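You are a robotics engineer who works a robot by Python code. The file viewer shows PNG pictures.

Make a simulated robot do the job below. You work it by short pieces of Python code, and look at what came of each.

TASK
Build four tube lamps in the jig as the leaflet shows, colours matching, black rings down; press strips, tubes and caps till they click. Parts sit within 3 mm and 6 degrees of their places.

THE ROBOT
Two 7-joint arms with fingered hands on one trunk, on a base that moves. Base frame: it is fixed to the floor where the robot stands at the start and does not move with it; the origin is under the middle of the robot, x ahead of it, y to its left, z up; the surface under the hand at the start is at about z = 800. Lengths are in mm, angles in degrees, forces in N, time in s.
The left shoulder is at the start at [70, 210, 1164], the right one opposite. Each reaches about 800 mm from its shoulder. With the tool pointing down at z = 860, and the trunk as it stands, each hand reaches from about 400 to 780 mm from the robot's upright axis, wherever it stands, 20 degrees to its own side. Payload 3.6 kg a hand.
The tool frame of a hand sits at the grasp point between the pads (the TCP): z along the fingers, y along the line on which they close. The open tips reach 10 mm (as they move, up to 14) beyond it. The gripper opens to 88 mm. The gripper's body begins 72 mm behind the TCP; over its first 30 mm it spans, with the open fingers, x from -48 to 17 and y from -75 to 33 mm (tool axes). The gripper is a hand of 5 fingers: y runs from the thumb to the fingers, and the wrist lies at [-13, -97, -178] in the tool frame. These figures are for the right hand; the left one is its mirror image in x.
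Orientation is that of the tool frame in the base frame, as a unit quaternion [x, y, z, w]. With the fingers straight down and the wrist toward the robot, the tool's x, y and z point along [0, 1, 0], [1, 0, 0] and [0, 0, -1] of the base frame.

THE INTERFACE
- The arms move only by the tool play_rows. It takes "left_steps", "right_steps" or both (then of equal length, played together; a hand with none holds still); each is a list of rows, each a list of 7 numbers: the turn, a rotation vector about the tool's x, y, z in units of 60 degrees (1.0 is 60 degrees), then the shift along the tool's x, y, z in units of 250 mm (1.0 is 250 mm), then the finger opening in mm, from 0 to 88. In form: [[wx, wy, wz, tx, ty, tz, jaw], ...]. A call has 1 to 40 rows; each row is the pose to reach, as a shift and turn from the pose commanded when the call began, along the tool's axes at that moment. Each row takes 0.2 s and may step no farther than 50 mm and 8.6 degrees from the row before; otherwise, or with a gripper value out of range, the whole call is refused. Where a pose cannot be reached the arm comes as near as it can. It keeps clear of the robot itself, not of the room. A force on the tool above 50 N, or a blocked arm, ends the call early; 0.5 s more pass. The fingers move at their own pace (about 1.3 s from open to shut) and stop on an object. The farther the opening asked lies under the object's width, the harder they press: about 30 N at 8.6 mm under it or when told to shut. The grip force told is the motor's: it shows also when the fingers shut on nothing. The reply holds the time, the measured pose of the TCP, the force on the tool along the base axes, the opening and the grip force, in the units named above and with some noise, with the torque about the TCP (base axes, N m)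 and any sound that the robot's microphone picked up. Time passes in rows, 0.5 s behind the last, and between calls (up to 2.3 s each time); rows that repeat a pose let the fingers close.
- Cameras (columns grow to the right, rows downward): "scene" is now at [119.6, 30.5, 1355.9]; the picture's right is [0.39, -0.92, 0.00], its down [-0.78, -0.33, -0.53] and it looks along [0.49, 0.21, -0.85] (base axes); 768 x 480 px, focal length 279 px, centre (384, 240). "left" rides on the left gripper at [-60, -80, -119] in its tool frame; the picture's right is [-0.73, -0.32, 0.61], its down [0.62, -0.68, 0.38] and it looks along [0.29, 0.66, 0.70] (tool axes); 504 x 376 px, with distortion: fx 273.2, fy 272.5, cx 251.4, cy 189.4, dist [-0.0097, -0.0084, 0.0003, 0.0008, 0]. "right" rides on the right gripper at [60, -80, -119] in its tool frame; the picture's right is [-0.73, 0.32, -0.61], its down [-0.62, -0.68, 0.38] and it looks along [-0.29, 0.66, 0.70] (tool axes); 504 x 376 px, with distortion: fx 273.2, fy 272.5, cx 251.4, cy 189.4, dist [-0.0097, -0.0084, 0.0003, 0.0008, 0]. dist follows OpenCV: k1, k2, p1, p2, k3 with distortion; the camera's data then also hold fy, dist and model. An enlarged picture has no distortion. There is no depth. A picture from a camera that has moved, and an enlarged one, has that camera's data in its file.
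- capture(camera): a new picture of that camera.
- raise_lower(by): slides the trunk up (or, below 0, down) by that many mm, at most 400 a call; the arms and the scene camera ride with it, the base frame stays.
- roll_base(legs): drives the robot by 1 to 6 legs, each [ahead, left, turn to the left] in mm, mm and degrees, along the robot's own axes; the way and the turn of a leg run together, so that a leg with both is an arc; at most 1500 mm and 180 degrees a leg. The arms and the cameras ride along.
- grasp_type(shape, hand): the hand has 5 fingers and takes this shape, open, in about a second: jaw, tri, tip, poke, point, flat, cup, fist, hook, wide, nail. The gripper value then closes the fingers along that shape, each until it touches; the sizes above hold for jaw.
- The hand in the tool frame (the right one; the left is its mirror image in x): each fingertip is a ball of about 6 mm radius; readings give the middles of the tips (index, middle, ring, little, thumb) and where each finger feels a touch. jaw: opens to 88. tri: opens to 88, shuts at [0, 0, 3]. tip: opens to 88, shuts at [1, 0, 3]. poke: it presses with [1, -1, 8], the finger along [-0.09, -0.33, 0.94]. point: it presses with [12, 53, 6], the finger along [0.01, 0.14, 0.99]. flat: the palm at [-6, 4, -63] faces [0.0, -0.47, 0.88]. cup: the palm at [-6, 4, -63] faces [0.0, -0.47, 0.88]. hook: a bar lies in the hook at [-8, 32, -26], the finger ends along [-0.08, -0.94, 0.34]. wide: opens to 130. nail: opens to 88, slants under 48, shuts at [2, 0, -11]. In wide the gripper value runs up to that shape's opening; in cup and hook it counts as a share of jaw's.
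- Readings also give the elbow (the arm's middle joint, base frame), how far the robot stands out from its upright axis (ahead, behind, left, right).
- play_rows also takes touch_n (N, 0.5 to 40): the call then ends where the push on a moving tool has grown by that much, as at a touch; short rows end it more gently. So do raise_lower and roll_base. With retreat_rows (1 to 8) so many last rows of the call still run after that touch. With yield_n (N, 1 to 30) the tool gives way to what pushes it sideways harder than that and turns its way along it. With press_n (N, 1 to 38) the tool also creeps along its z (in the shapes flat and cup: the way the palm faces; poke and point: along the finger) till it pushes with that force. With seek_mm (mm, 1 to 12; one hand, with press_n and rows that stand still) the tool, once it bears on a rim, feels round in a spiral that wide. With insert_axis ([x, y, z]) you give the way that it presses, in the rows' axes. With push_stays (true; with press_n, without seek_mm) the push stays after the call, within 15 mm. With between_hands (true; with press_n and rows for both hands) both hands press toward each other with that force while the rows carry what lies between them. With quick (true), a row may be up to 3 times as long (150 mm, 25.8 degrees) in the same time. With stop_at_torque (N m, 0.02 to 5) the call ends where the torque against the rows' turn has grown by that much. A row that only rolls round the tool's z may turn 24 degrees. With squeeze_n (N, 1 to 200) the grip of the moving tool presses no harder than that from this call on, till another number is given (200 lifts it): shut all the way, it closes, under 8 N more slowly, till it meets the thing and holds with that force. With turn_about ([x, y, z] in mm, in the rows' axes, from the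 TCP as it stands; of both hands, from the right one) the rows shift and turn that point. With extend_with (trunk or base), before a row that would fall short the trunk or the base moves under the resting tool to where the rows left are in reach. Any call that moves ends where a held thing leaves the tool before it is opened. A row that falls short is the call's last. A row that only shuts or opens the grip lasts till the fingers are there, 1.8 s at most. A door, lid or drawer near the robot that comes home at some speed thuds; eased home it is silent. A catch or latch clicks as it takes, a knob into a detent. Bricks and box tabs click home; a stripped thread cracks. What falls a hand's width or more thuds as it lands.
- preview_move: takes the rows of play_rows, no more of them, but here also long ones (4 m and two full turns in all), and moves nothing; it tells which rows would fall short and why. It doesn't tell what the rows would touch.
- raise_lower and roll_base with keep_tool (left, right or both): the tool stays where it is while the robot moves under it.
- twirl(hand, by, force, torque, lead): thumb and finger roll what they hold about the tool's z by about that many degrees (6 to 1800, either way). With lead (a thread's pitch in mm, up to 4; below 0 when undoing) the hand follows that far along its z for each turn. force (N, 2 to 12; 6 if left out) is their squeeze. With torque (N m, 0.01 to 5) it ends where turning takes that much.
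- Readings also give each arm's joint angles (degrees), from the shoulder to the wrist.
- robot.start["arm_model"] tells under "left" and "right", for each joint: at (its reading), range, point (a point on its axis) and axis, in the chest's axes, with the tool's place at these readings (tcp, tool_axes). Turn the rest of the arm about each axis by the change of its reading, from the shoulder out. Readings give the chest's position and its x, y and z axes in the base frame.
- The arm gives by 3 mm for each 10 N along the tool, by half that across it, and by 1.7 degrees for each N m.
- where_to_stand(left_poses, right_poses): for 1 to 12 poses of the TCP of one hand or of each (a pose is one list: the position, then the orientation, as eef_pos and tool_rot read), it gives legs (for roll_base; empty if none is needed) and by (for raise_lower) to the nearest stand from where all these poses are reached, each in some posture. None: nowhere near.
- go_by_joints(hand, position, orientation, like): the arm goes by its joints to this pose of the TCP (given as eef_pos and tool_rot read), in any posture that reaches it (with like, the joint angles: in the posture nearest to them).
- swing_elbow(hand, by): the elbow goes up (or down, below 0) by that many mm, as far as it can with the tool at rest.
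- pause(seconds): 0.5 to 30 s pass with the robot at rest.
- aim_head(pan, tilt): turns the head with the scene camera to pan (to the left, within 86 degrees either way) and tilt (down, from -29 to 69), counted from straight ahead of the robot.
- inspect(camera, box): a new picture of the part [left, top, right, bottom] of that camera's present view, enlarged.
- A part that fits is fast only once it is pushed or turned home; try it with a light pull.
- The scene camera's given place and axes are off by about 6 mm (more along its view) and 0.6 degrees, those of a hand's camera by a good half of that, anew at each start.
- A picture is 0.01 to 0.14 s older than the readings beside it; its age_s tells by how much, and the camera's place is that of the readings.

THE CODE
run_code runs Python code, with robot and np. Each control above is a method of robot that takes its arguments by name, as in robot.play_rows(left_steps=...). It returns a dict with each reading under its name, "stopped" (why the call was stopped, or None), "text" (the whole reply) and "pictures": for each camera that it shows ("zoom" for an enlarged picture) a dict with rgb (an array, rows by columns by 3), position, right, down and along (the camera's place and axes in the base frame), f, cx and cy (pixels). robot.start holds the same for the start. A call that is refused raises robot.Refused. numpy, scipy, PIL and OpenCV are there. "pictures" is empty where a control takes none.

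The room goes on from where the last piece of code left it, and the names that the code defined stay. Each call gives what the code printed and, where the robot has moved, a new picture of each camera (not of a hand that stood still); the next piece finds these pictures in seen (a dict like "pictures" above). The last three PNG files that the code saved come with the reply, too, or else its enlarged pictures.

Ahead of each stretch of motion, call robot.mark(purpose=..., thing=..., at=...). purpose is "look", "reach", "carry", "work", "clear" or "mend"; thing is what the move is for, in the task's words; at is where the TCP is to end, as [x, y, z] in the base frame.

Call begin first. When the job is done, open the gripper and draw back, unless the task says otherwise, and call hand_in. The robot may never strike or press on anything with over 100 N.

Request:
begin()

```text
The code runs in /workdir/runs/start0.
time: 0.0
left_eef_pos: [378.9, 423.4, 1128.2]
left_tool_rot: [0.707, 0.707, -0.001, 0.001]
left_wrist_force: [-0.4, 0.3, -0.3]
left_wrist_torque: [0.01, 0.0, -0.01]
left_opening: 87.7
left_grip_force: 0.0
left_shape: jaw
left_fingertips: [[-5.0, 48.5, 2.0], [8.7, 49.5, 2.9], [22.8, 50.6, -0.3], [36.0, 47.8, -16.0], [-0.1, -50.0, 0.9]]
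left_joint angles: [43.5, 119.5, -30.1, 122.5, 106.1, -56.8, 18.0]
left_elbow: [-9.6, 484.5, 1284.3]
right_eef_pos: [547.1, 77.3, 1107.9]
right_tool_rot: [0.708, 0.707, -0.001, 0.001]
right_wrist_force: [-0.1, 0.7, 0.2]
right_wrist_torque: [0.05, -0.01, -0.01]
right_opening: 87.5
right_grip_force: 0.0
right_shape: jaw
right_fingertips: [[5.3, 50.0, 2.2], [-9.1, 49.8, 3.5], [-22.6, 50.6, -0.2], [-36.2, 48.2, -16.3], [0.1, -49.8, 1.0]]
right_joint angles: [113.0, 6.3, -96.5, 84.6, 76.7, -80.9, 80.3]
right_elbow: [356.1, -214.8, 1282.3]
trunk travel left (down, up): [-700.0, 240.0]
robot x, y, heading: [0.4, -0.1, 0.2]
stands out: [611.0, 267.0, 558.0, 275.0]
chest position: [2.6, 2.1, 1164.0]
chest axes: [[1.0, 0.0, -0.0021], [0.0, 1.0, -0.0017], [0.0021, 0.0017, 1.0]]
head pan, tilt: [22.9, 57.6]
at 0 s; pictures: scene, right, left
```

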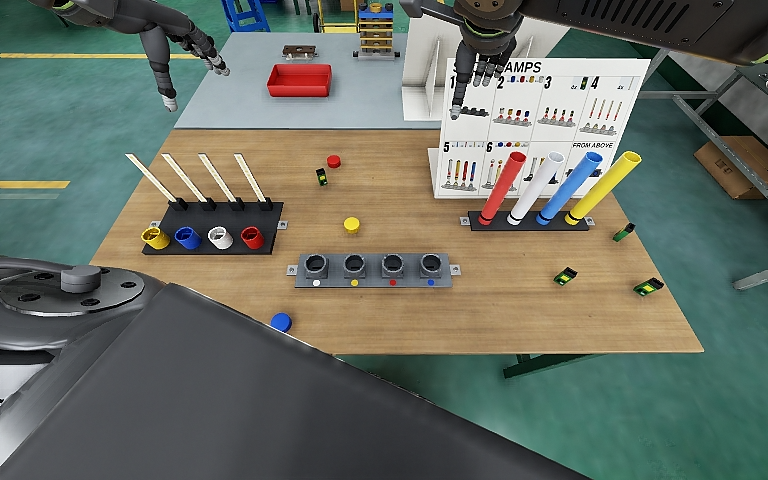

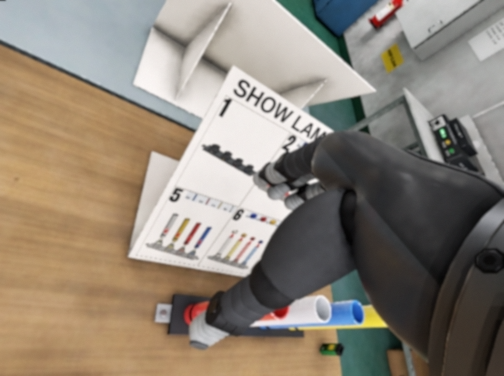

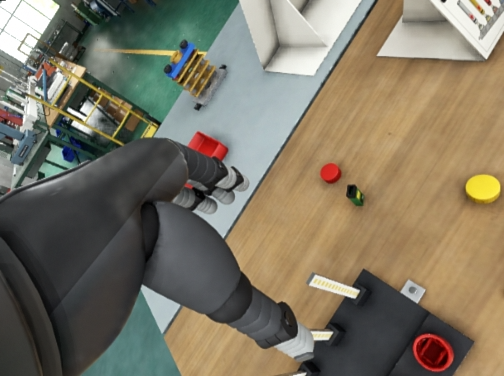

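```python
from PIL import Image
import json
print(robot.start.keys())
print(json.dumps(robot.start['arm_model']))
def zoom(cam, box, name):
    r = robot.inspect(camera=cam, box=box)
    p = r['pictures']['zoom']
    Image.fromarray(p['rgb']).save(name)
    return p
z=zoom('scene',[430,50,660,200],'a.png')
print({k:v for k,v in z.items() if k!='rgb'}, z['rgb'].shape)
z=zoom('scene',[120,140,300,265],'b.png')
z=zoom('scene',[280,230,470,310],'c.png')
print({k:v for k,v in robot.start['pictures']['scene'].items() if k!='rgb'})
```

```text
dict_keys(['stopped', 'text', 'time', 'left_eef_pos', 'left_tool_rot', 'left_wrist_force', 'left_wrist_torque', 'left_opening', 'left_grip_force', 'left_shape', 'left_fingertips', 'left_joint angles', 'left_elbow', 'right_eef_pos', 'right_tool_rot', 'right_wrist_force', 'right_wrist_torque', 'right_opening', 'right_grip_force', 'right_shape', 'right_fingertips', 'right_joint angles', 'right_elbow', 'trunk travel left (down, up)', 'robot x, y, heading', 'stands out', 'chest position', 'chest axes', 'head pan, tilt', 'pictures', 'arm_model'])
{"left": {"at": [43.46, 119.54, -30.1, 122.47, 106.1, -56.8, 17.98], "range": [[-66.0, 170.0], [-23.0, 147.0], [-147.0, 147.0], [2.0, 144.0], [-164.0, 164.0], [-81.0, 81.0], [-172.0, 172.0]], "point": [[67.6, 140.4, 0.5], [67.6, 208.3, 0.6], [36.3, 288.3, 33.7], [-9.7, 482.2, 118.9], [86.4, 483.3, 136.2], [277.5, 432.1, 145.0], [310.7, 432.2, 101.1]], "axis": [[0.0, -1.0, -0.0017], [0.7245, -0.0012, 0.6893], [0.3399, -0.8694, -0.3587], [0.1555, 0.4281, -0.8902], [-0.965, 0.2585, -0.0443], [-0.246, -0.9507, -0.1887], [-0.6045, -0.0017, 0.7966]], "slides": [false, false, false, false, false, false, false], "tcp": [375.0, 419.9, -32.6], "tool_axes": [[0.0001, 1.0, 0.0022], [1.0, -0.0001, 0.0033], [0.0033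, 0.0022, -1.0]]}, "right": {"at": [113.02, 6.27, -96.54, 84.64, 76.68, -80.86, 80.31], "range": [[-66.0, 170.0], [-23.0, 147.0], [-147.0, 147.0], [2.0, 144.0], [-164.0, 164.0], [-81.0, 81.0], [-172.0, 172.0]], "point": [[67.6, -144.4, 0.0], [67.6, -212.3, -0.1], [151.7, -222.4, 35.9], [352.2, -217.3, 117.9], [399.7, -132.5, 127.2], [445.1, 60.2, 122.5], [478.3, 60.3, 78.7]], "axis": [[0.0, -1.0, -0.0017], [0.393, 0.0016, -0.9195], [0.914, -0.11, 0.3904], [-0.379, 0.1116, 0.9186], [0.2294, 0.9731, -0.0236], [0.7851, -0.1706, 0.5954], [0.6045, 0.0014, -0.7966]], "slides": [false, false, false, false, false, false, false], "tcp": [542.6, 73.2, -54.9], "tool_axes": [[0.0009, 1.0, 0.0025], [1.0, -0.0009, 0.0033], [0.0033, 0.0025, -1.0]]}}
{'position': array([ 119.6,   30.5, 1355.9]), 'right': array([ 3.885e-01, -9.214e-01,  8.000e-04]), 'down': array([-0.7795, -0.3291, -0.533 ]), 'along': array([ 0.4913,  0.2065, -0.8461]), 'f': 891.5, 'cx': -131.2, 'cy': 608.0, 'age_s': 0.039} (480, 768, 3)
{'position': array([ 119.6,   30.5, 1355.9]), 'right': array([ 3.885e-01, -9.214e-01,  8.000e-04]), 'down': array([-0.7795, -0.3291, -0.533 ]), 'along': array([ 0.4913,  0.2065, -0.8461]), 'f': 278.6, 'cx': 384.0, 'cy': 240.0, 'age_s': 0.039}
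at 0 s; pictures: a.png, b.png, c.png
```

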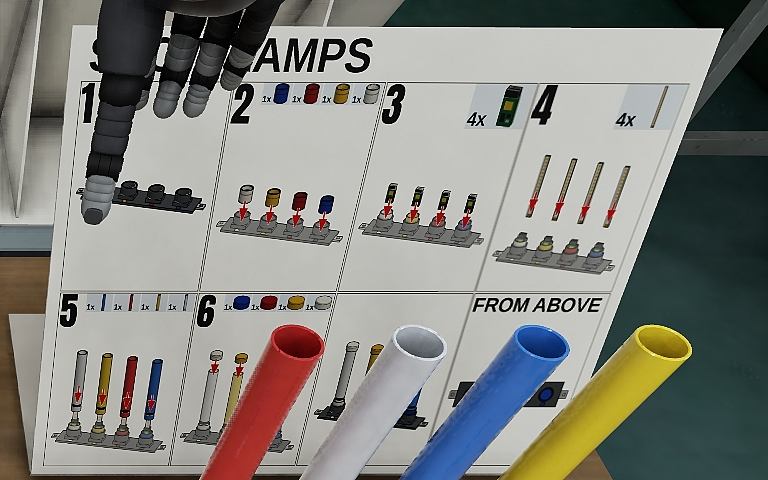

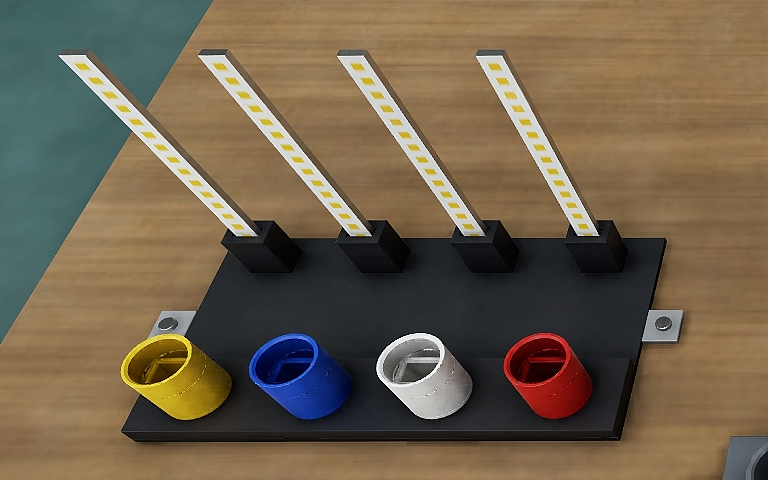

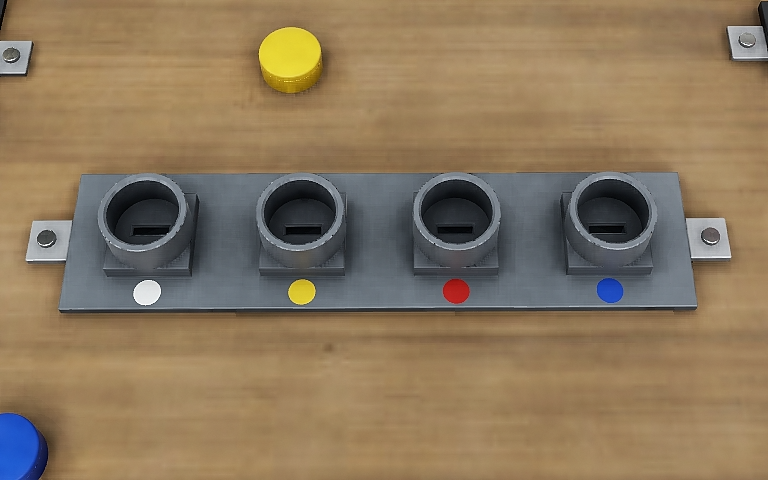

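```python
z=zoom('scene',[485,70,575,135],'a.png')
z=zoom('scene',[560,70,650,140],'b.png')
z=zoom('scene',[435,135,535,200],'c.png')
```

```text
at 0 s; pictures: a.png, b.png, c.png
```

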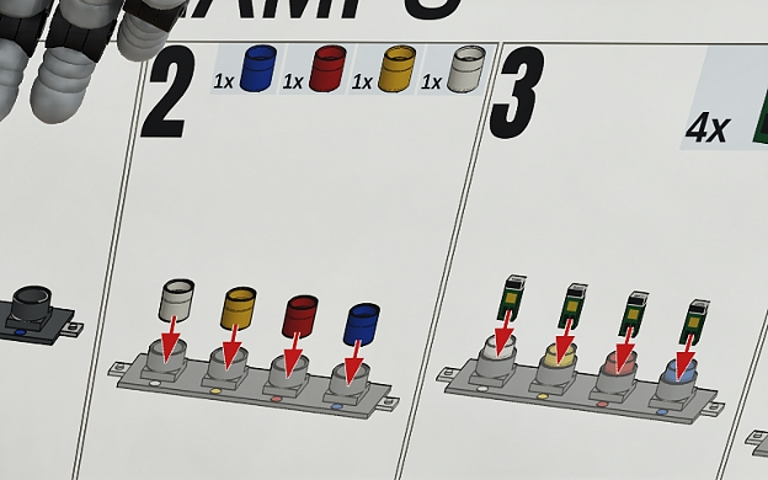

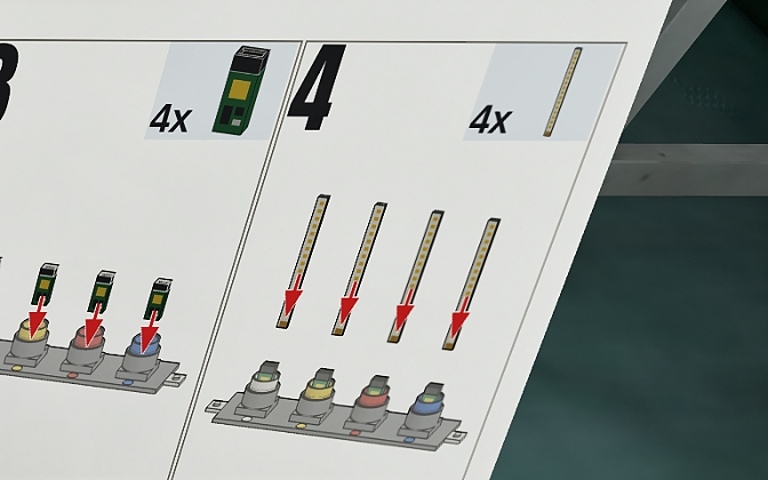

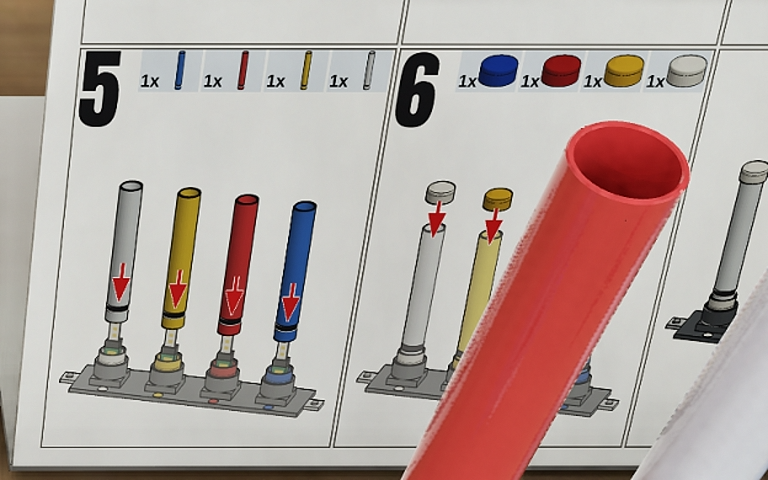

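```python
z=zoom('scene',[540,210,680,310],'a.png')
z=zoom('scene',[295,145,375,195],'b.png')
z=zoom('scene',[455,140,655,240],'c.png')
```

```text
at 0 s; pictures: a.png, b.png, c.png
```

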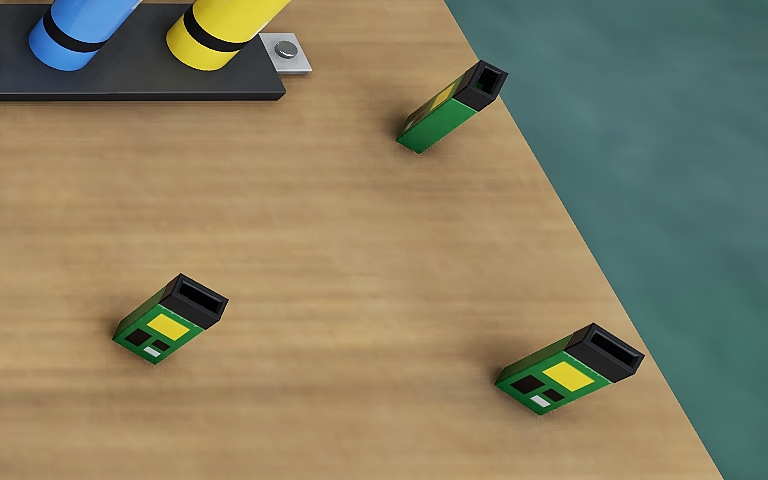

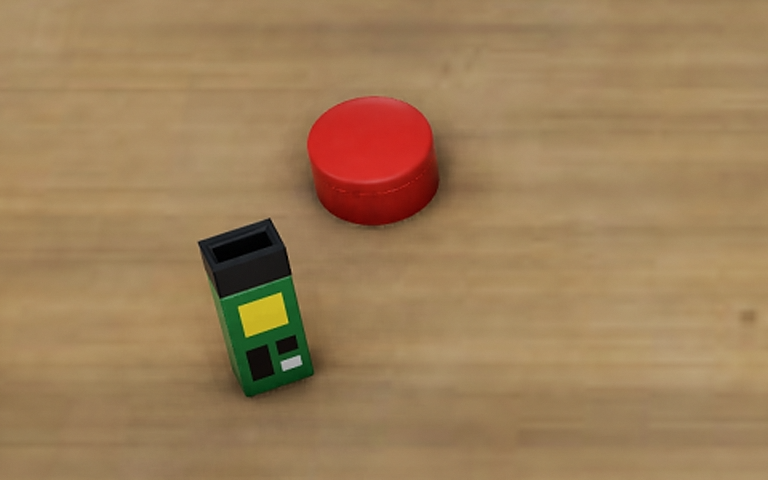

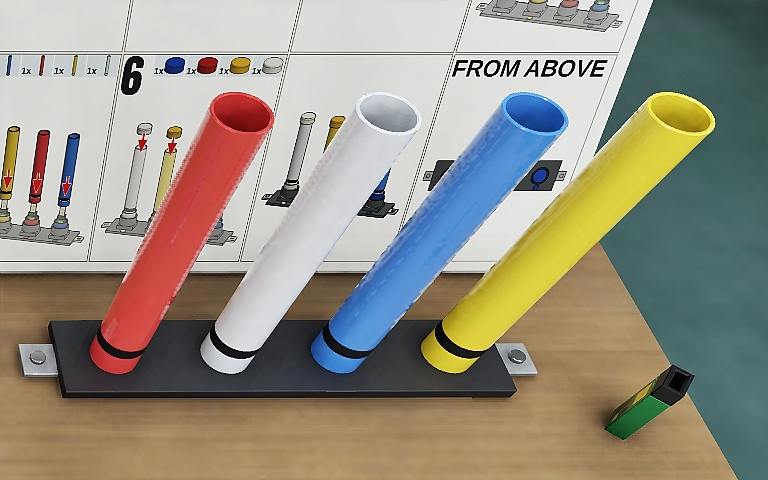

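```python
z=zoom('scene',[135,215,205,259],'a.png')
z=zoom('scene',[200,215,270,259],'b.png')
z=zoom('scene',[300,248,372,293],'c.png')
```

```text
at 0 s; pictures: a.png, b.png, c.png
```

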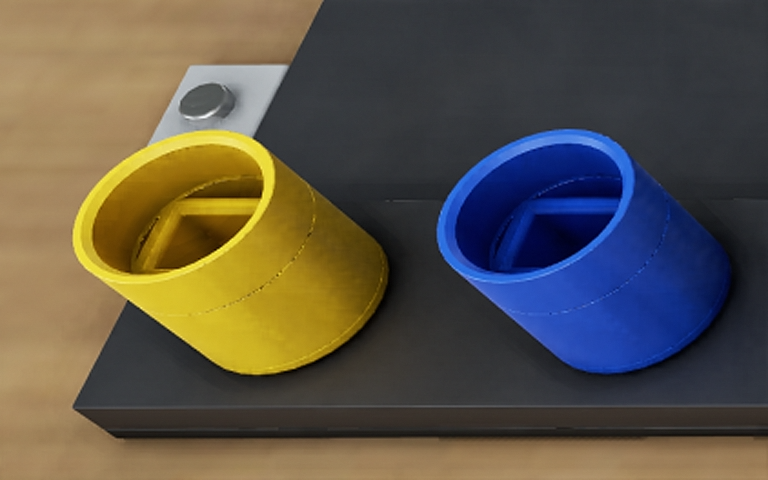

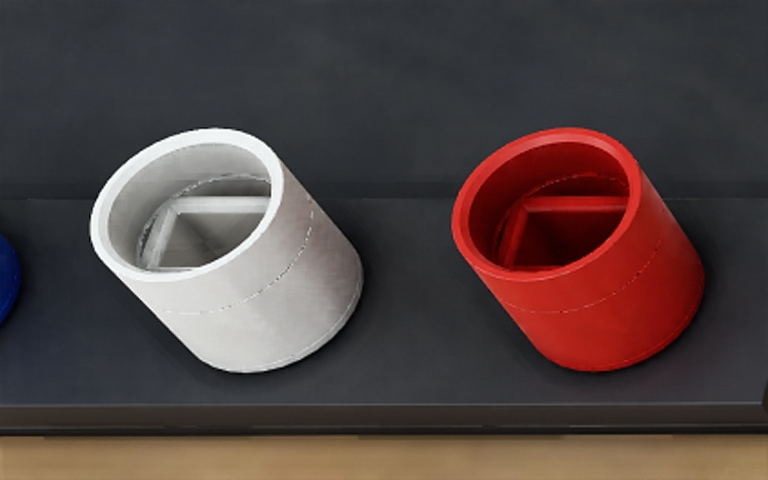

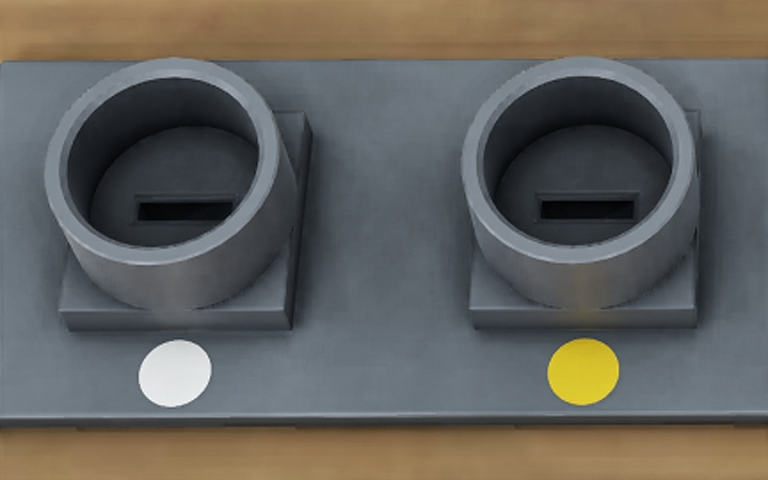

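```python
import cv2
from scipy.spatial.transform import Rotation as Rot
np.set_printoptions(precision=1, suppress=True, linewidth=160)
def ray(p, u, v):
    f=p['f']; fy=p.get('fy',f)
    if 'dist' in p and p['dist'] is not None:
        K=np.array([[f,0,p['cx']],[0,fy,p['cy']],[0,0,1.]])
        x,y=cv2.undistortPoints(np.array([[[u,v]]],float),K,np.array(p['dist'],float))[0,0]
    else:
        x=(u-p['cx'])/f; y=(v-p['cy'])/fy
    d=np.array(p['along'])+x*np.array(p['right'])+y*np.array(p['down'])
    return np.array(p['position'],float), d/np.linalg.norm(d)
def onz(p,u,v,z):
    o,d=ray(p,u,v); return o+d*(z-o[2])/d[2]
def proj(p,X):
    X=np.atleast_2d(np.array(X,float))-np.array(p['position'])
    x=X@np.array(p['right']); y=X@np.array(p['down']); z=X@np.array(p['along'])
    x=x/z; y=y/z
    if 'dist' in p and p['dist'] is not None:
        k1,k2,p1,p2,k3=p['dist']; r2=x*x+y*y
        s=1+k1*r2+k2*r2**2+k3*r2**3
        x,y=x*s+2*p1*x*y+p2*(r2+2*x*x), y*s+p1*(r2+2*y*y)+2*p2*x*y
    return np.stack([x*p['f']+p['cx'], y*p.get('fy',p['f'])+p['cy']],1)
def tri(*rs):
    A=np.zeros((3,3)); b=np.zeros(3)
    for o,d in rs:
        M=np.eye(3)-np.outer(d,d); A+=M; b+=M@o
    X=np.linalg.solve(A,b)
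    return X,[round(float(np.linalg.norm(np.cross(X-o,d))),1) for o,d in rs]
S0=robot.start['pictures']['scene']; L0=robot.start['pictures']['left']; R0=robot.start['pictures']['right']
print({k:v for k,v in L0.items() if k!='rgb'})
for n,(u,v) in dict(jw=(316,283),jy=(355,283),jr=(393,283),jb=(431,283),tl=(175,129),tr=(703,351),capy=(352,228),capr=(334,164),capb=(281,324),b1=(323,183),b2=(559,282),b3=(639,292),b4=(617,238),tube_r=(485,222),tube_y=(572,221),cup_y=(161,245),cup_r=(255,245),strip1=(181,208),strip4=(267,208),leaf_l=(433,198),leaf_r=(605,198)).items():
    print(n,onz(S0,u,v,800))
print(tri(ray(S0,334,160),ray(L0,330,172)))
print(tri(ray(S0,352,224),ray(L0,484,187)))
print(tri(ray(S0,282,224),ray(L0,413,290)))
print(tri(ray(S0,465,221),ray(R0,163,313)))
zl=zoom('left',[300,140,504,290],'a.png')
zl2=zoom('left',[290,250,490,376],'b.png')
zr=zoom('right',[140,270,400,376],'c.png')
```

```text
{'position': array([ 300.9,  364.3, 1247.5]), 'right': array([-0.3, -0.7, -0.6]), 'down': array([-0.7,  0.6, -0.4]), 'along': array([ 0.7,  0.3, -0.7]), 'f': 273.2, 'cx': 251.4, 'cy': 189.4, 'fy': 272.5, 'dist': array([-0., -0.,  0.,  0.,  0.]), 'model': 'radial', 'age_s': 0.03}
jw [284.9 258.4 800. ]
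jy [317.5 181.2 800. ]
jr [349.3 105.9 800. ]
jb [381.   30.7 800. ]
tl [566.9 932.1 800. ]
tr [ 448.4 -484.4  800. ]
capy [443.9 251.  800. ]
capr [622.7 396.7 800. ]
capb [181.8 277.7 800. ]
b1 [546.2 389.1 800. ]
b2 [ 490.5 -222.8  800. ]
b3 [ 532.3 -380.3  800. ]
b4 [ 662.4 -340.5  800. ]
tube_r [587.2 -42.3 800. ]
tube_y [ 673.7 -239.4  800. ]
cup_y [227.6 639.5 800. ]
cup_r [312.7 437.8 800. ]
strip1 [330.3 678.6 800. ]
strip4 [415.3 477.4 800. ]
leaf_l [611.3  98.8 800. ]
leaf_r [ 785.8 -314.5  800. ]
(array([604.2, 383.6, 830.5]), [3.6, 3.6])
(array([436. , 245.6, 827.3]), [1.9, 1.9])
(array([375.1, 395.6, 826.6]), [0.0, 0.0])
(array([559.8,   4.9, 813.3]), [0.6, 0.6])
at 0 s; pictures: a.png, b.png, c.png
```

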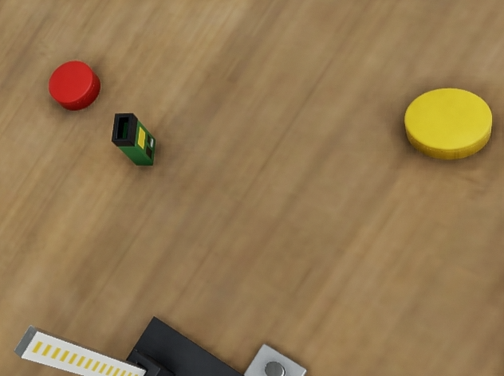

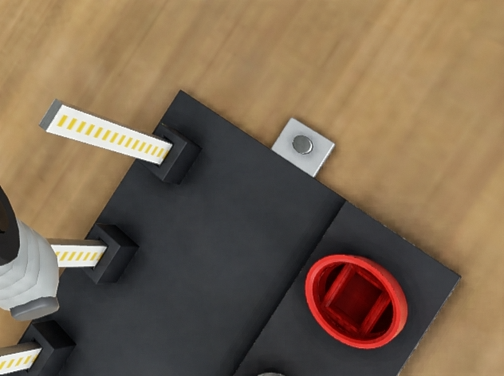

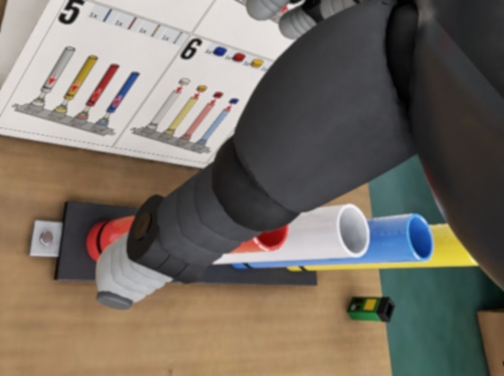

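```python
from scipy.optimize import least_squares
AM=robot.start['arm_model']
def fk(hand,q,full=False):
    m=AM[hand]; R=np.eye(3); t=np.zeros(3); pts=[]; axs=[]
    for i in range(7):
        a=np.array(m['axis'][i]); a=a/np.linalg.norm(a); p=np.array(m['point'][i])
        pts.append(R@p+t); axs.append(R@a)
        Ri=Rot.from_rotvec(a*np.radians(q[i]-m['at'][i])).as_matrix()
        t=t+R@(p-Ri@p); R=R@Ri
    T=np.array(m['tool_axes']).T
    P=R@np.array(m['tcp'])+t
    if full: return P,R@T,np.array(pts),np.array(axs)
    return P,R@T
def ik(hand,P,Rm,q0=None,margin=3,iters=80):
    m=AM[hand]; rg=np.array(m['range']); lo=rg[:,0]+margin; hi=rg[:,1]-margin
    q=np.clip(np.array(q0 if q0 is not None else [30,40,0,90,60,-30,30],float),lo,hi)
    for it in range(iters):
        p,R,pts,axs=fk(hand,q,True)
        e=np.r_[P-p, 200*Rot.from_matrix(Rm@R.T).as_rotvec()]
        if np.linalg.norm(e)<0.3: break
        J=np.vstack([np.cross(axs,p-pts).T,200*axs.T])
        act=np.ones(7,bool)
        for k in range(3):
            Ja=J*act
            dq=Ja.T@np.linalg.solve(Ja@Ja.T+100*np.eye(6),e)
            dq=np.degrees(dq); s=min(1,15/max(1e-9,np.abs(dq).max())); dq*=s
            bad=((q<=lo+1e-6)&(dq<0))|((q>=hi-1e-6)&(dq>0))
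            if not bad.any(): break
            act&=~bad
        q=np.clip(q+dq,lo,hi)
    return q,np.linalg.norm(e),pts
def Rdown(yaw,pitch=0,roll=0):
    # tool y (thumb->fingers) points along heading yaw; pitch>0 swings the fingers forward
    R0=np.array([[0,1,0],[1,0,0],[0,0,-1.]]).T
    return Rot.from_euler('z',yaw,degrees=True).as_matrix()@Rot.from_euler('y',-pitch,degrees=True).as_matrix()@Rot.from_euler('x',roll,degrees=True).as_matrix()@R0
print(fk('left',AM['left']['at']))
# table coordinates (u right, v away) -> chest frame for a robot facing the table at (u0,v0), chest height h
def chk(hand,u,v,z,yaw,u0,v0,h,pitch=0):
    P=np.array([v-v0,-(u-u0),z-h]); best=None
    for q0 in ([30,40,0,90,60,-30,30],[40,80,-30,110,100,-50,20],[60,20,-60,90,70,-60,60]):
        q,e,pts=ik(hand,P,Rdown(yaw,pitch),q0)
        if best is None or e<best[1]-0.3: best=(q,e,pts)
    return best
tests=[('left',-490,450,850,0),('left',-490,555,960,0),('left',-490,555,1000,0),('left',-124,380,850,0),('left',116,380,850,0),('left',116,380,1030,0),('left',-146,640,850,15),('left',-124,715,820,0),('left',-185,270,820,0),
('right',390,360,850,-20),('right',545,338,850,-20),('right',560,470,850,-70),('right',-124,380,870,0),('right',116,380,870,0),('right',470,515,980,0),('right',-124,380,1190,20),('right',116,380,1190,0)]
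for v0,h in ((0,1164),(0,1264),(-60,1164),(-60,1264)):
    print('v0',v0,'h',h)
    for t in tests:
        q,e,pts=chk(*t,0,v0,h)
        print('  ',t,round(e,1),q.round(0),'elbow',pts[3].round(0))
```

```text
(array([375. , 419.9, -32.6]), array([[ 0.,  1.,  0.],
       [ 1., -0.,  0.],
       [ 0.,  0., -1.]]))
v0 0 h 1164
   ('left', -490, 450, 850, 0) 0.3 [-20.  72.  11.  99.  67. -47.   7.] elbow [ 63. 502. -93.]
   ('left', -490, 555, 960, 0) 0.0 [ 38.  66. -22.  82.  67. -68.   2.] elbow [173. 483. -90.]
   ('left', -490, 555, 1000, 0) 0.0 [ 44.  66. -22.  82.  67. -73.   2.] elbow [181. 484. -78.]
   ('left', -124, 380, 850, 0) 0.2 [  93.   42. -127.  139.   26.  -78.  114.] elbow [311. 397.  -5.]
   ('left', 116, 380, 850, 0) 0.0 [  98.  -11. -122.  107.   55.  -77.  130.] elbow [363. 125.  28.]
   ('left', 116, 380, 1030, 0) 0.1 [ 124.   -4. -106.  112.   81.  -76.  118.] elbow [324. 160. 165.]
   ('left', -146, 640, 850, 15) 0.1 [ 53.  24. -56.  78.  23. -78.  58.] elbow [ 311.  310. -159.]
   ('left', -124, 715, 820, 0) 0.3 [ 58.   6. -41.  42.  22. -56.  25.] elbow [ 339.  223. -145.]
   ('left', -185, 270, 820, 0) 57.0 [ 20.  63. -74. 141.  -0. -76.  83.] elbow [ 129.  470. -150.]
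   ('right', 390, 360, 850, -20) 0.1 [-34.  52.  22. 134.  30. -72.  45.] elbow [ -12. -460. -165.]
   ('right', 545, 338, 850, -20) 0.0 [-43.  49.  45. 112.  53. -59.  14.] elbow [ -42. -459. -149.]
   ('right', 560, 470, 850, -70) 0.1 [ 26.  72. -36.  90.  37. -78.  87.] elbow [ 137. -499.  -88.]
   ('right', -124, 380, 870, 0) 0.1 [ 103.  -13. -121.  106.   59.  -75.  130.] elbow [ 357. -118.   50.]
   ('right', 116, 380, 870, 0) 0.0 [ 100.   37. -130.  140.   32.  -77.  119.] elbow [ 325. -380.   28.]
   ('right', 470, 515, 980, 0) 0.0 [ 25.  73. -12.  96.  69. -69.  10.] elbow [ 135. -503.  -76.]
   ('right', -124, 380, 1190, 20) 0.1 [131.   6. -90. 102.  95. -78.  80.] elbow [ 298. -214.  204.]
   ('right', 116, 380, 1190, 0) 0.0 [ 152.   44. -111.  129.  103.  -77.   81.] elbow [ 187. -405.  208.]
v0 0 h 1264
   ('left', -490, 450, 850, 0) 0.3 [ -8.  63.  -7.  87.  62. -37.   1.] elbow [  76.  481. -144.]
   ('left', -490, 555, 960, 0) 0.0 [ 28.  61. -23.  77.  64. -56.  -1.] elbow [ 167.  471. -126.]
   ('left', -490, 555, 1000, 0) 0.0 [ 31.  63. -22.  80.  65. -60.   0.] elbow [ 168.  478. -111.]
   ('left', -124, 380, 850, 0) 0.0 [ -6.  25. -33. 125.  -7. -77.  42.] elbow [  63.  323. -285.]
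   ('left', 116, 380, 850, 0) 0.1 [ -3. -17. -46.  95. -39. -78.  42.] elbow [  76.   97. -287.]
   ('left', 116, 380, 1030, 0) 0.0 [ 112.   -9. -116.  112.   67.  -75.  127.] elbow [349. 134. 102.]
   ('left', -146, 640, 850, 15) 0.0 [ 37.   9. -33.  65.   1. -65.  44.] elbow [ 272.  243. -227.]
   ('left', -124, 715, 820, 0) 14.9 [ 60.   4. -75.  24.  44. -33.  35.] elbow [ 341.  166. -134.]
   ('left', -185, 270, 820, 0) 0.0 [-39.  24. -15. 134. -11. -58.  32.] elbow [ -89.  325. -238.]
   ('right', 390, 360, 850, -20) 0.2 [-31.  43.   9. 121.  17. -59.  42.] elbow [ -21. -425. -205.]
   ('right', 545, 338, 850, -20) 0.0 [-40.  50.  27. 100.  47. -42.  16.] elbow [ -32. -456. -160.]
   ('right', 560, 470, 850, -70) 0.1 [ 11.  38.   4.  78.   4. -75.  63.] elbow [ 141. -403. -231.]
   ('right', -124, 380, 870, 0) 0.0 [  85.  -14. -127.   96.   45.  -75.  130.] elbow [ 356. -114.  -45.]
   ('right', 116, 380, 870, 0) 0.2 [-14.   4. -20. 128. -13. -78.  18.] elbow [  20. -222. -304.]
   ('right', 470, 515, 980, 0) 0.3 [ 15.  68. -14.  93.  63. -56.   9.] elbow [ 126. -494. -110.]
   ('right', -124, 380, 1190, 20) 0.1 [120.   4. -94. 112.  79. -77.  92.] elbow [ 336. -207.  151.]
   ('right', 116, 380, 1190, 0) 1.0 [ 137.   45. -112.  141.   83.  -75.   95.] elbow [ 236. -410.  165.]
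v0 -60 h 1164
   ('left', -490, 450, 850, 0) 0.0 [ 12.  67. -13.  87.  66. -51.   3.] elbow [ 121.  488. -117.]
   ('left', -490, 555, 960, 0) 0.0 [ 55.  55. -31.  64.  62. -68.  -6.] elbow [237. 450. -88.]
   ('left', -490, 555, 1000, 0) 0.0 [ 60.  55. -31.  64.  62. -73.  -6.] elbow [243. 451. -73.]
   ('left', -124, 380, 850, 0) 0.3 [ 72.  48. -99. 128.  29. -78.  91.] elbow [282. 416. -75.]
   ('left', 116, 380, 850, 0) 0.0 [  92.   -5. -117.   98.   51.  -76.  116.] elbow [371. 155.  -2.]
   ('left', 116, 380, 1030, 0) 0.0 [ 117.   -1. -106.  103.   77.  -77.  107.] elbow [343. 175. 135.]
   ('left', -146, 640, 850, 15) 0.0 [ 54.   8. -36.  55.  10. -70.  41.] elbow [ 330.  236. -159.]
   ('left', -124, 715, 820, 0) 37.1 [ 68.   2. -63.  20.  41. -42.  25.] elbow [360. 156. -80.]
   ('left', -185, 270, 820, 0) 18.8 [ 30.  63. -72. 141.  11. -78.  80.] elbow [ 156.  471. -135.]
   ('right', 390, 360, 850, -20) 0.1 [-16.  58.   6. 125.  31. -73.  48.] elbow [  53. -474. -163.]
   ('right', 545, 338, 850, -20) 0.1 [-33.  60.  32. 104.  52. -57.  21.] elbow [  12. -485. -133.]
   ('right', 560, 470, 850, -70) 0.0 [ 43.  62. -45.  75.  33. -78.  81.] elbow [ 194. -473. -106.]
   ('right', -124, 380, 870, 0) 0.0 [  96.   -8. -117.   97.   56.  -74.  117.] elbow [ 368. -146.   21.]
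   ('right', 116, 380, 870, 0) 0.1 [  83.   44. -108.  129.   34.  -77.   97.] elbow [ 303. -407.  -36.]
   ('right', 470, 515, 980, 0) 0.0 [ 46.  62. -25.  81.  63. -72.   4.] elbow [ 198. -476.  -91.]
   ('right', -124, 380, 1190, 20) 0.1 [126.   5. -90.  92.  91. -78.  71.] elbow [ 318. -211.  179.]
   ('right', 116, 380, 1190, 0) 0.0 [ 143.   42. -110.  119.   97.  -77.   75.] elbow [ 223. -395.  193.]
v0 -60 h 1264
   ('left', -490, 450, 850, 0) 0.0 [ 12.  57. -19.  74.  63. -42.  -5.] elbow [ 133.  461. -164.]
   ('left', -490, 555, 960, 0) 0.0 [ 46.  51. -31.  57.  62. -56. -10.] elbow [ 233.  436. -124.]
   ('left', -490, 555, 1000, 0) 0.0 [ 49.  53. -31.  61.  62. -61.  -8.] elbow [ 232.  444. -110.]
   ('left', -124, 380, 850, 0) 0.1 [  5.  24. -34. 115.  -1. -76.  41.] elbow [ 118.  318. -283.]
   ('left', 116, 380, 850, 0) 0.0 [ 10. -17. -43.  86. -31. -77.  44.] elbow [ 137.  100. -279.]
   ('left', 116, 380, 1030, 0) 0.0 [ 105.   -4. -114.  102.   63.  -75.  115.] elbow [364. 160.  70.]
   ('left', -146, 640, 850, 15) 0.1 [ 53.   1. -33.  33.   3. -51.  41.] elbow [ 327.  200. -166.]
   ('left', -124, 715, 820, 0) 74.1 [ 62.  -2. -94.   9.  68. -24.  29.] elbow [ 342.  206. -139.]
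   ('left', -185, 270, 820, 0) 0.1 [-24.  29. -20. 128.  -5. -64.  36.] elbow [ -19.  347. -261.]
   ('right', 390, 360, 850, -20) 0.0 [-15.  46.  -1. 112.  19. -61.  43.] elbow [  40. -433. -213.]
   ('right', 545, 338, 850, -20) 0.2 [-25.  58.  13.  92.  46. -42.  22.] elbow [  25. -475. -156.]
   ('right', 560, 470, 850, -70) 0.0 [ 26.  35.  -3.  61.   0. -70.  61.] elbow [ 206. -387. -213.]
   ('right', -124, 380, 870, 0) 0.2 [  77.   -7. -118.   86.   39.  -75.  113.] elbow [ 358. -149.  -83.]
   ('right', 116, 380, 870, 0) 0.1 [ -4.  -1. -16. 118. -11. -78.  14.] elbow [  74. -201. -308.]
   ('right', 470, 515, 980, 0) 0.2 [ 35.  59. -25.  78.  61. -60.   2.] elbow [ 186. -467. -126.]
   ('right', -124, 380, 1190, 20) 0.0 [112.   6. -93. 102.  75. -77.  81.] elbow [ 353. -213.  117.]
   ('right', 116, 380, 1190, 0) 0.0 [ 128.   44. -109.  130.   79.  -75.   87.] elbow [ 261. -407.  140.]
at 0 s; pictures: none, as the robot has not moved
```

```python
import time, pickle
VIEWS={}
def mosaic(cam,tag,box=None,k=4):
    # one undistorted pinhole picture, k times enlarged, stitched from enlarged parts
    W,H=(768,480) if cam=='scene' else (504,376)
    base=robot.capture(camera=cam)['pictures'][cam]
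    if box is None: box=[0,0,W,H]
    tw,th=W/k,H/k; st=0.88
    nx=max(1,int(np.ceil((box[2]-box[0]-tw)/(tw*st)))+1); ny=max(1,int(np.ceil((box[3]-box[1]-th)/(th*st)))+1)
    xs=np.linspace(box[0],max(box[0],box[2]-tw),nx); ys=np.linspace(box[1],max(box[1],box[3]-th),ny)
    f=base['f']*k; cx=(base['cx']-box[0])*k; cy=(base['cy']-box[1])*k
    OW,OH=int((box[2]-box[0])*k),int((box[3]-box[1])*k)
    out=np.zeros((OH,OW,3),np.uint8); ps=[]
    for y in ys:
        for x in xs:
            b=[int(round(x)),int(round(y)),min(W,int(round(x+tw))),min(H,int(round(y+th)))]
            p=robot.inspect(camera=cam,box=b)['pictures']['zoom']; ps.append(p)
            s=f/p['f']; M=np.array([[s,0,cx-s*p['cx']],[0,s,cy-s*p['cy']]])
            w=cv2.warpAffine(p['rgb'],M,(OW,OH),flags=cv2.INTER_CUBIC)
            m=np.zeros(p['rgb'].shape[:2],np.uint8); m[3:-3,3:-3]=255
            m=cv2.warpAffine(m,M,(OW,OH),flags=cv2.INTER_NEAREST)>0
            out[m]=w[m]
    v=dict(rgb=out,cam=cam,f=f,cx=cx,cy=cy)
    for key in ('position','right','down','along'): v[key]=np.mean([p[key] for p in ps],0)
    v['spread']=np.std([p['position'] for p in ps],0)
    VIEWS[tag]=v
    return v
t=time.time()
v=mosaic('scene','s0',[100,40,720,360],k=5); print(v['rgb'].shape,v['spread'],time.time()-t)
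v=mosaic('left','l0',[220,0,504,376],k=4); print(v['rgb'].shape,v['spread'],time.time()-t)
v=mosaic('right','r0',[0,60,400,376],k=4); print(v['rgb'].shape,v['spread'],time.time()-t)
Image.fromarray(VIEWS['s0']['rgb']).save('a.png');Image.fromarray(VIEWS['l0']['rgb']).save('b.png');Image.fromarray(VIEWS['r0']['rgb']).save('c.png')
```

```text
(1600, 3100, 3) [0. 0. 0.] 22.72123384475708
(1504, 1136, 3) [0. 0. 0.] 33.929535150527954
(1264, 1600, 3) [0. 0. 0.] 45.85640096664429
at 0 s; pictures: b.png, c.png
```

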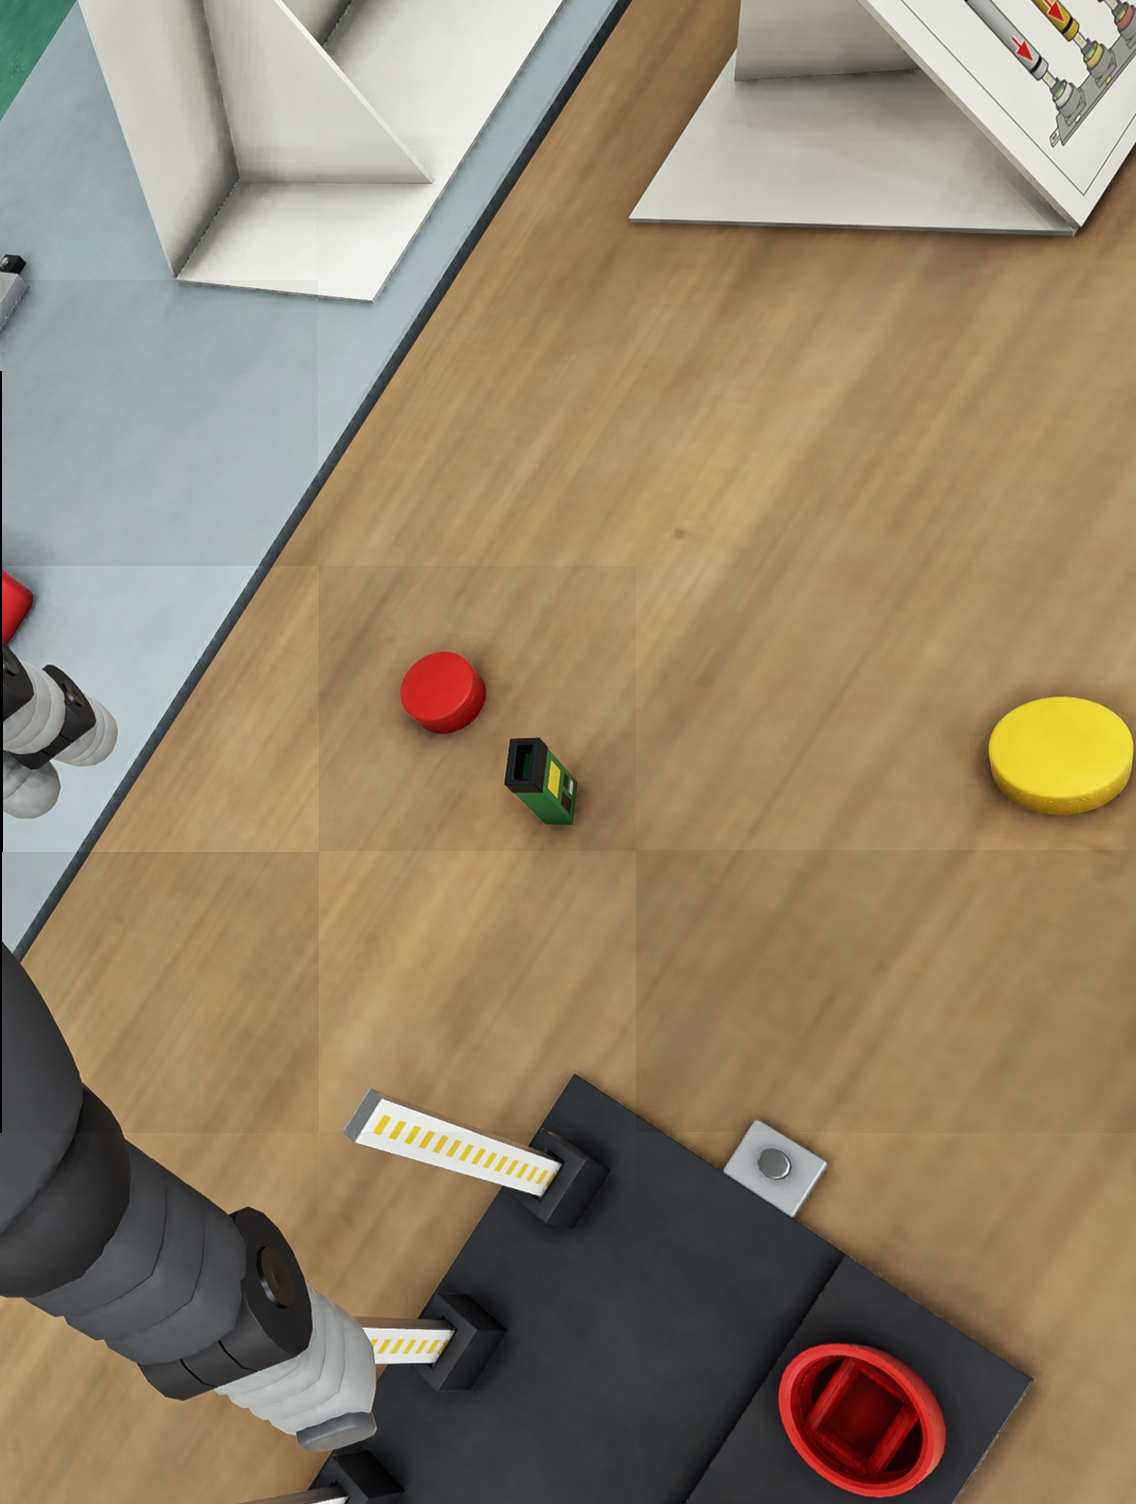

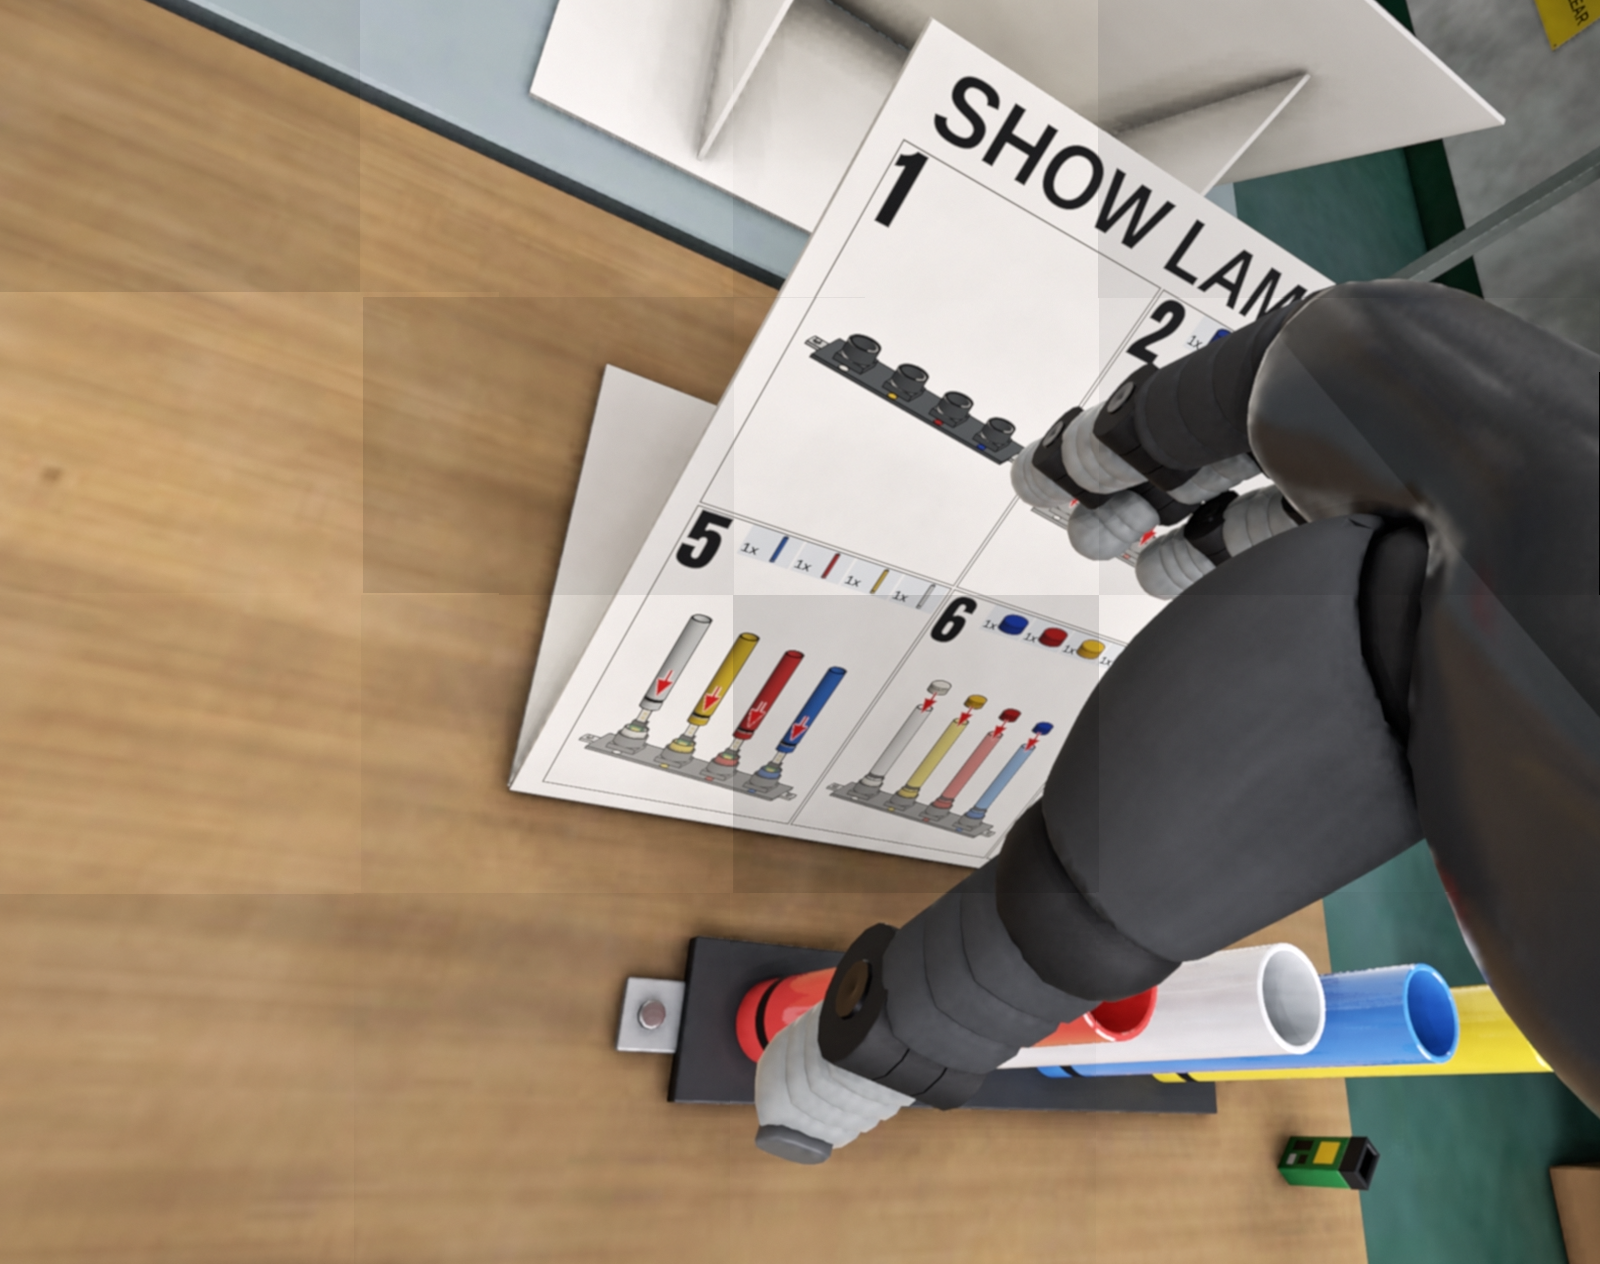

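```python
ST={}
def upd(r,show=True):
    global ST
    for k,v in r.items():
        if k not in ('pictures','text'): ST[k]=v
    if show: print(r['text'])
    return r
upd(robot.start,False)
robot.mark(purpose='reach',thing='stand square to the jig',at=[160,510,1128])
r=upd(robot.roll_base(legs=[[-31,-22,22.7]]),False)
r=upd(robot.aim_head(pan=0,tilt=58))
```

```text
time: 3.6
left_eef_pos: [158.2, 510.7, 1127.5]
left_tool_rot: [0.552, 0.834, -0.001, 0.001]
left_wrist_force: [-0.4, -0.4, -0.2]
left_wrist_torque: [0.02, 0.02, 0.03]
left_opening: 87.7
left_grip_force: 0.0
left_shape: jaw
left_fingertips: [[-5.0, 48.5, 2.0], [8.7, 49.5, 2.9], [22.8, 50.6, -0.3], [36.0, 47.8, -16.0], [-0.1, -50.0, 0.9]]
left_joint angles: [43.4, 119.5, -30.1, 122.4, 106.2, -56.9, 17.9]
left_elbow: [-218.8, 418.6, 1278.9]
right_eef_pos: [447.5, 257.4, 1107.4]
right_tool_rot: [0.552, 0.834, -0.001, 0.0]
right_wrist_force: [-0.4, -0.6, 0.5]
right_wrist_torque: [-0.02, 0.03, 0.01]
right_opening: 87.5
right_grip_force: 0.1
right_shape: jaw
right_fingertips: [[5.3, 50.0, 2.2], [-9.1, 49.8, 3.5], [-22.6, 50.6, -0.2], [-36.2, 48.2, -16.3], [0.1, -49.8, 1.0]]
right_joint angles: [113.0, 6.3, -96.5, 84.6, 76.7, -80.9, 80.2]
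right_elbow: [386.6, -88.7, 1281.8]
trunk travel left (down, up): [-700.0, 240.0]
robot x, y, heading: [-27.2, -27.6, 23.1]
stands out: [611.0, 267.0, 558.0, 275.0]
chest position: [-24.9, -24.7, 1164.0]
chest axes: [[0.9203, 0.3912, -0.0021], [-0.3912, 0.9203, -0.0017], [0.0012, 0.0024, 1.0]]
head pan, tilt: [0.0, 58.0]
at 4 s; pictures: scene, right, left
```

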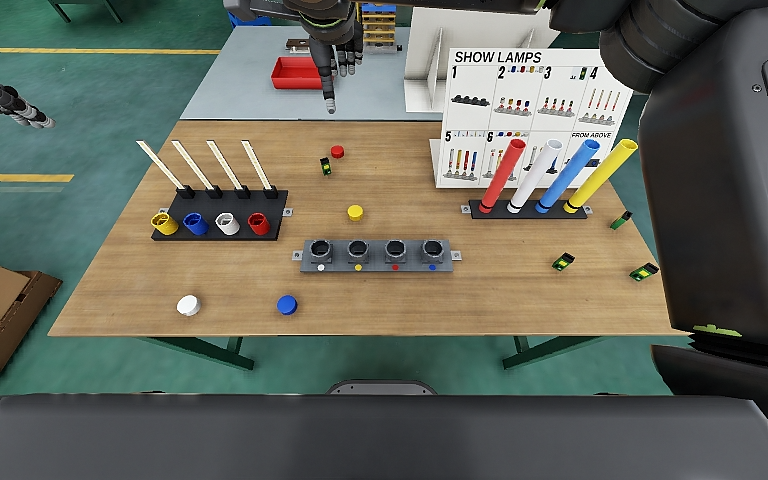

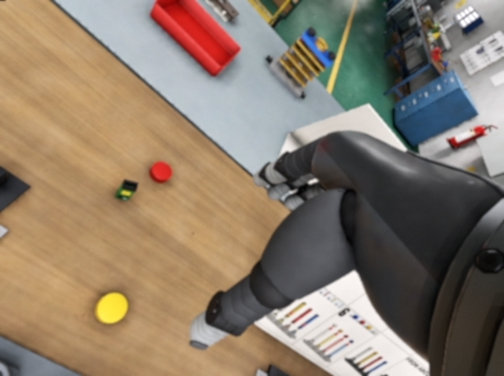

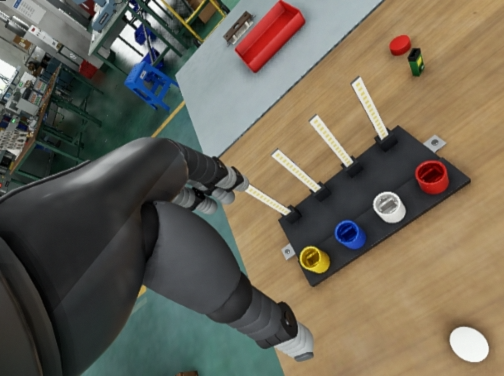

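```python
mosaic('scene','s1',[120,40,680,340],k=5)
mosaic('left','l1',[230,0,504,376],k=4)
mosaic('right','r1',[0,60,400,376],k=4)
def crop(tag,cs,half=40,scale=4,name='a.png',cols=4,marks=None):
    # tiles round the given pixels, with a tick grid
    from PIL import ImageDraw
    tiles=[]
    for i,c in enumerate(cs):
        t=tag if isinstance(tag,str) else tag[i]
        im=VIEWS[t]['rgb']; x,y=c
        M=np.array([[scale,0,(half-x)*scale],[0,scale,(half-y)*scale]],float)
        w=cv2.warpAffine(im,M,(2*half*scale,2*half*scale),flags=cv2.INTER_CUBIC)
        I=Image.fromarray(w); d=ImageDraw.Draw(I); h=half*scale
        for a,b in ((-14,-5),(5,14)):
            d.line([h+a,h,h+b,h],fill=(255,0,255)); d.line([h,h+a,h,h+b],fill=(255,0,255))
        d.text((3,3),f"{t} {marks[i] if marks else i} {x:.1f},{y:.1f}",fill=(0,255,255))
        tiles.append(np.array(I))
    while len(tiles)%cols: tiles.append(np.zeros_like(tiles[0]))
    Image.fromarray(np.vstack([np.hstack(tiles[i:i+cols]) for i in range(0,len(tiles),cols)])).save(name)
Image.fromarray(VIEWS['s1']['rgb'][400:1450,0:1400]).save('a.png');Image.fromarray(VIEWS['l1']['rgb']).save('b.png');Image.fromarray(VIEWS['r1']['rgb']).save('c.png')
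```

```text
at 4 s; pictures: a.png, b.png, c.png
```

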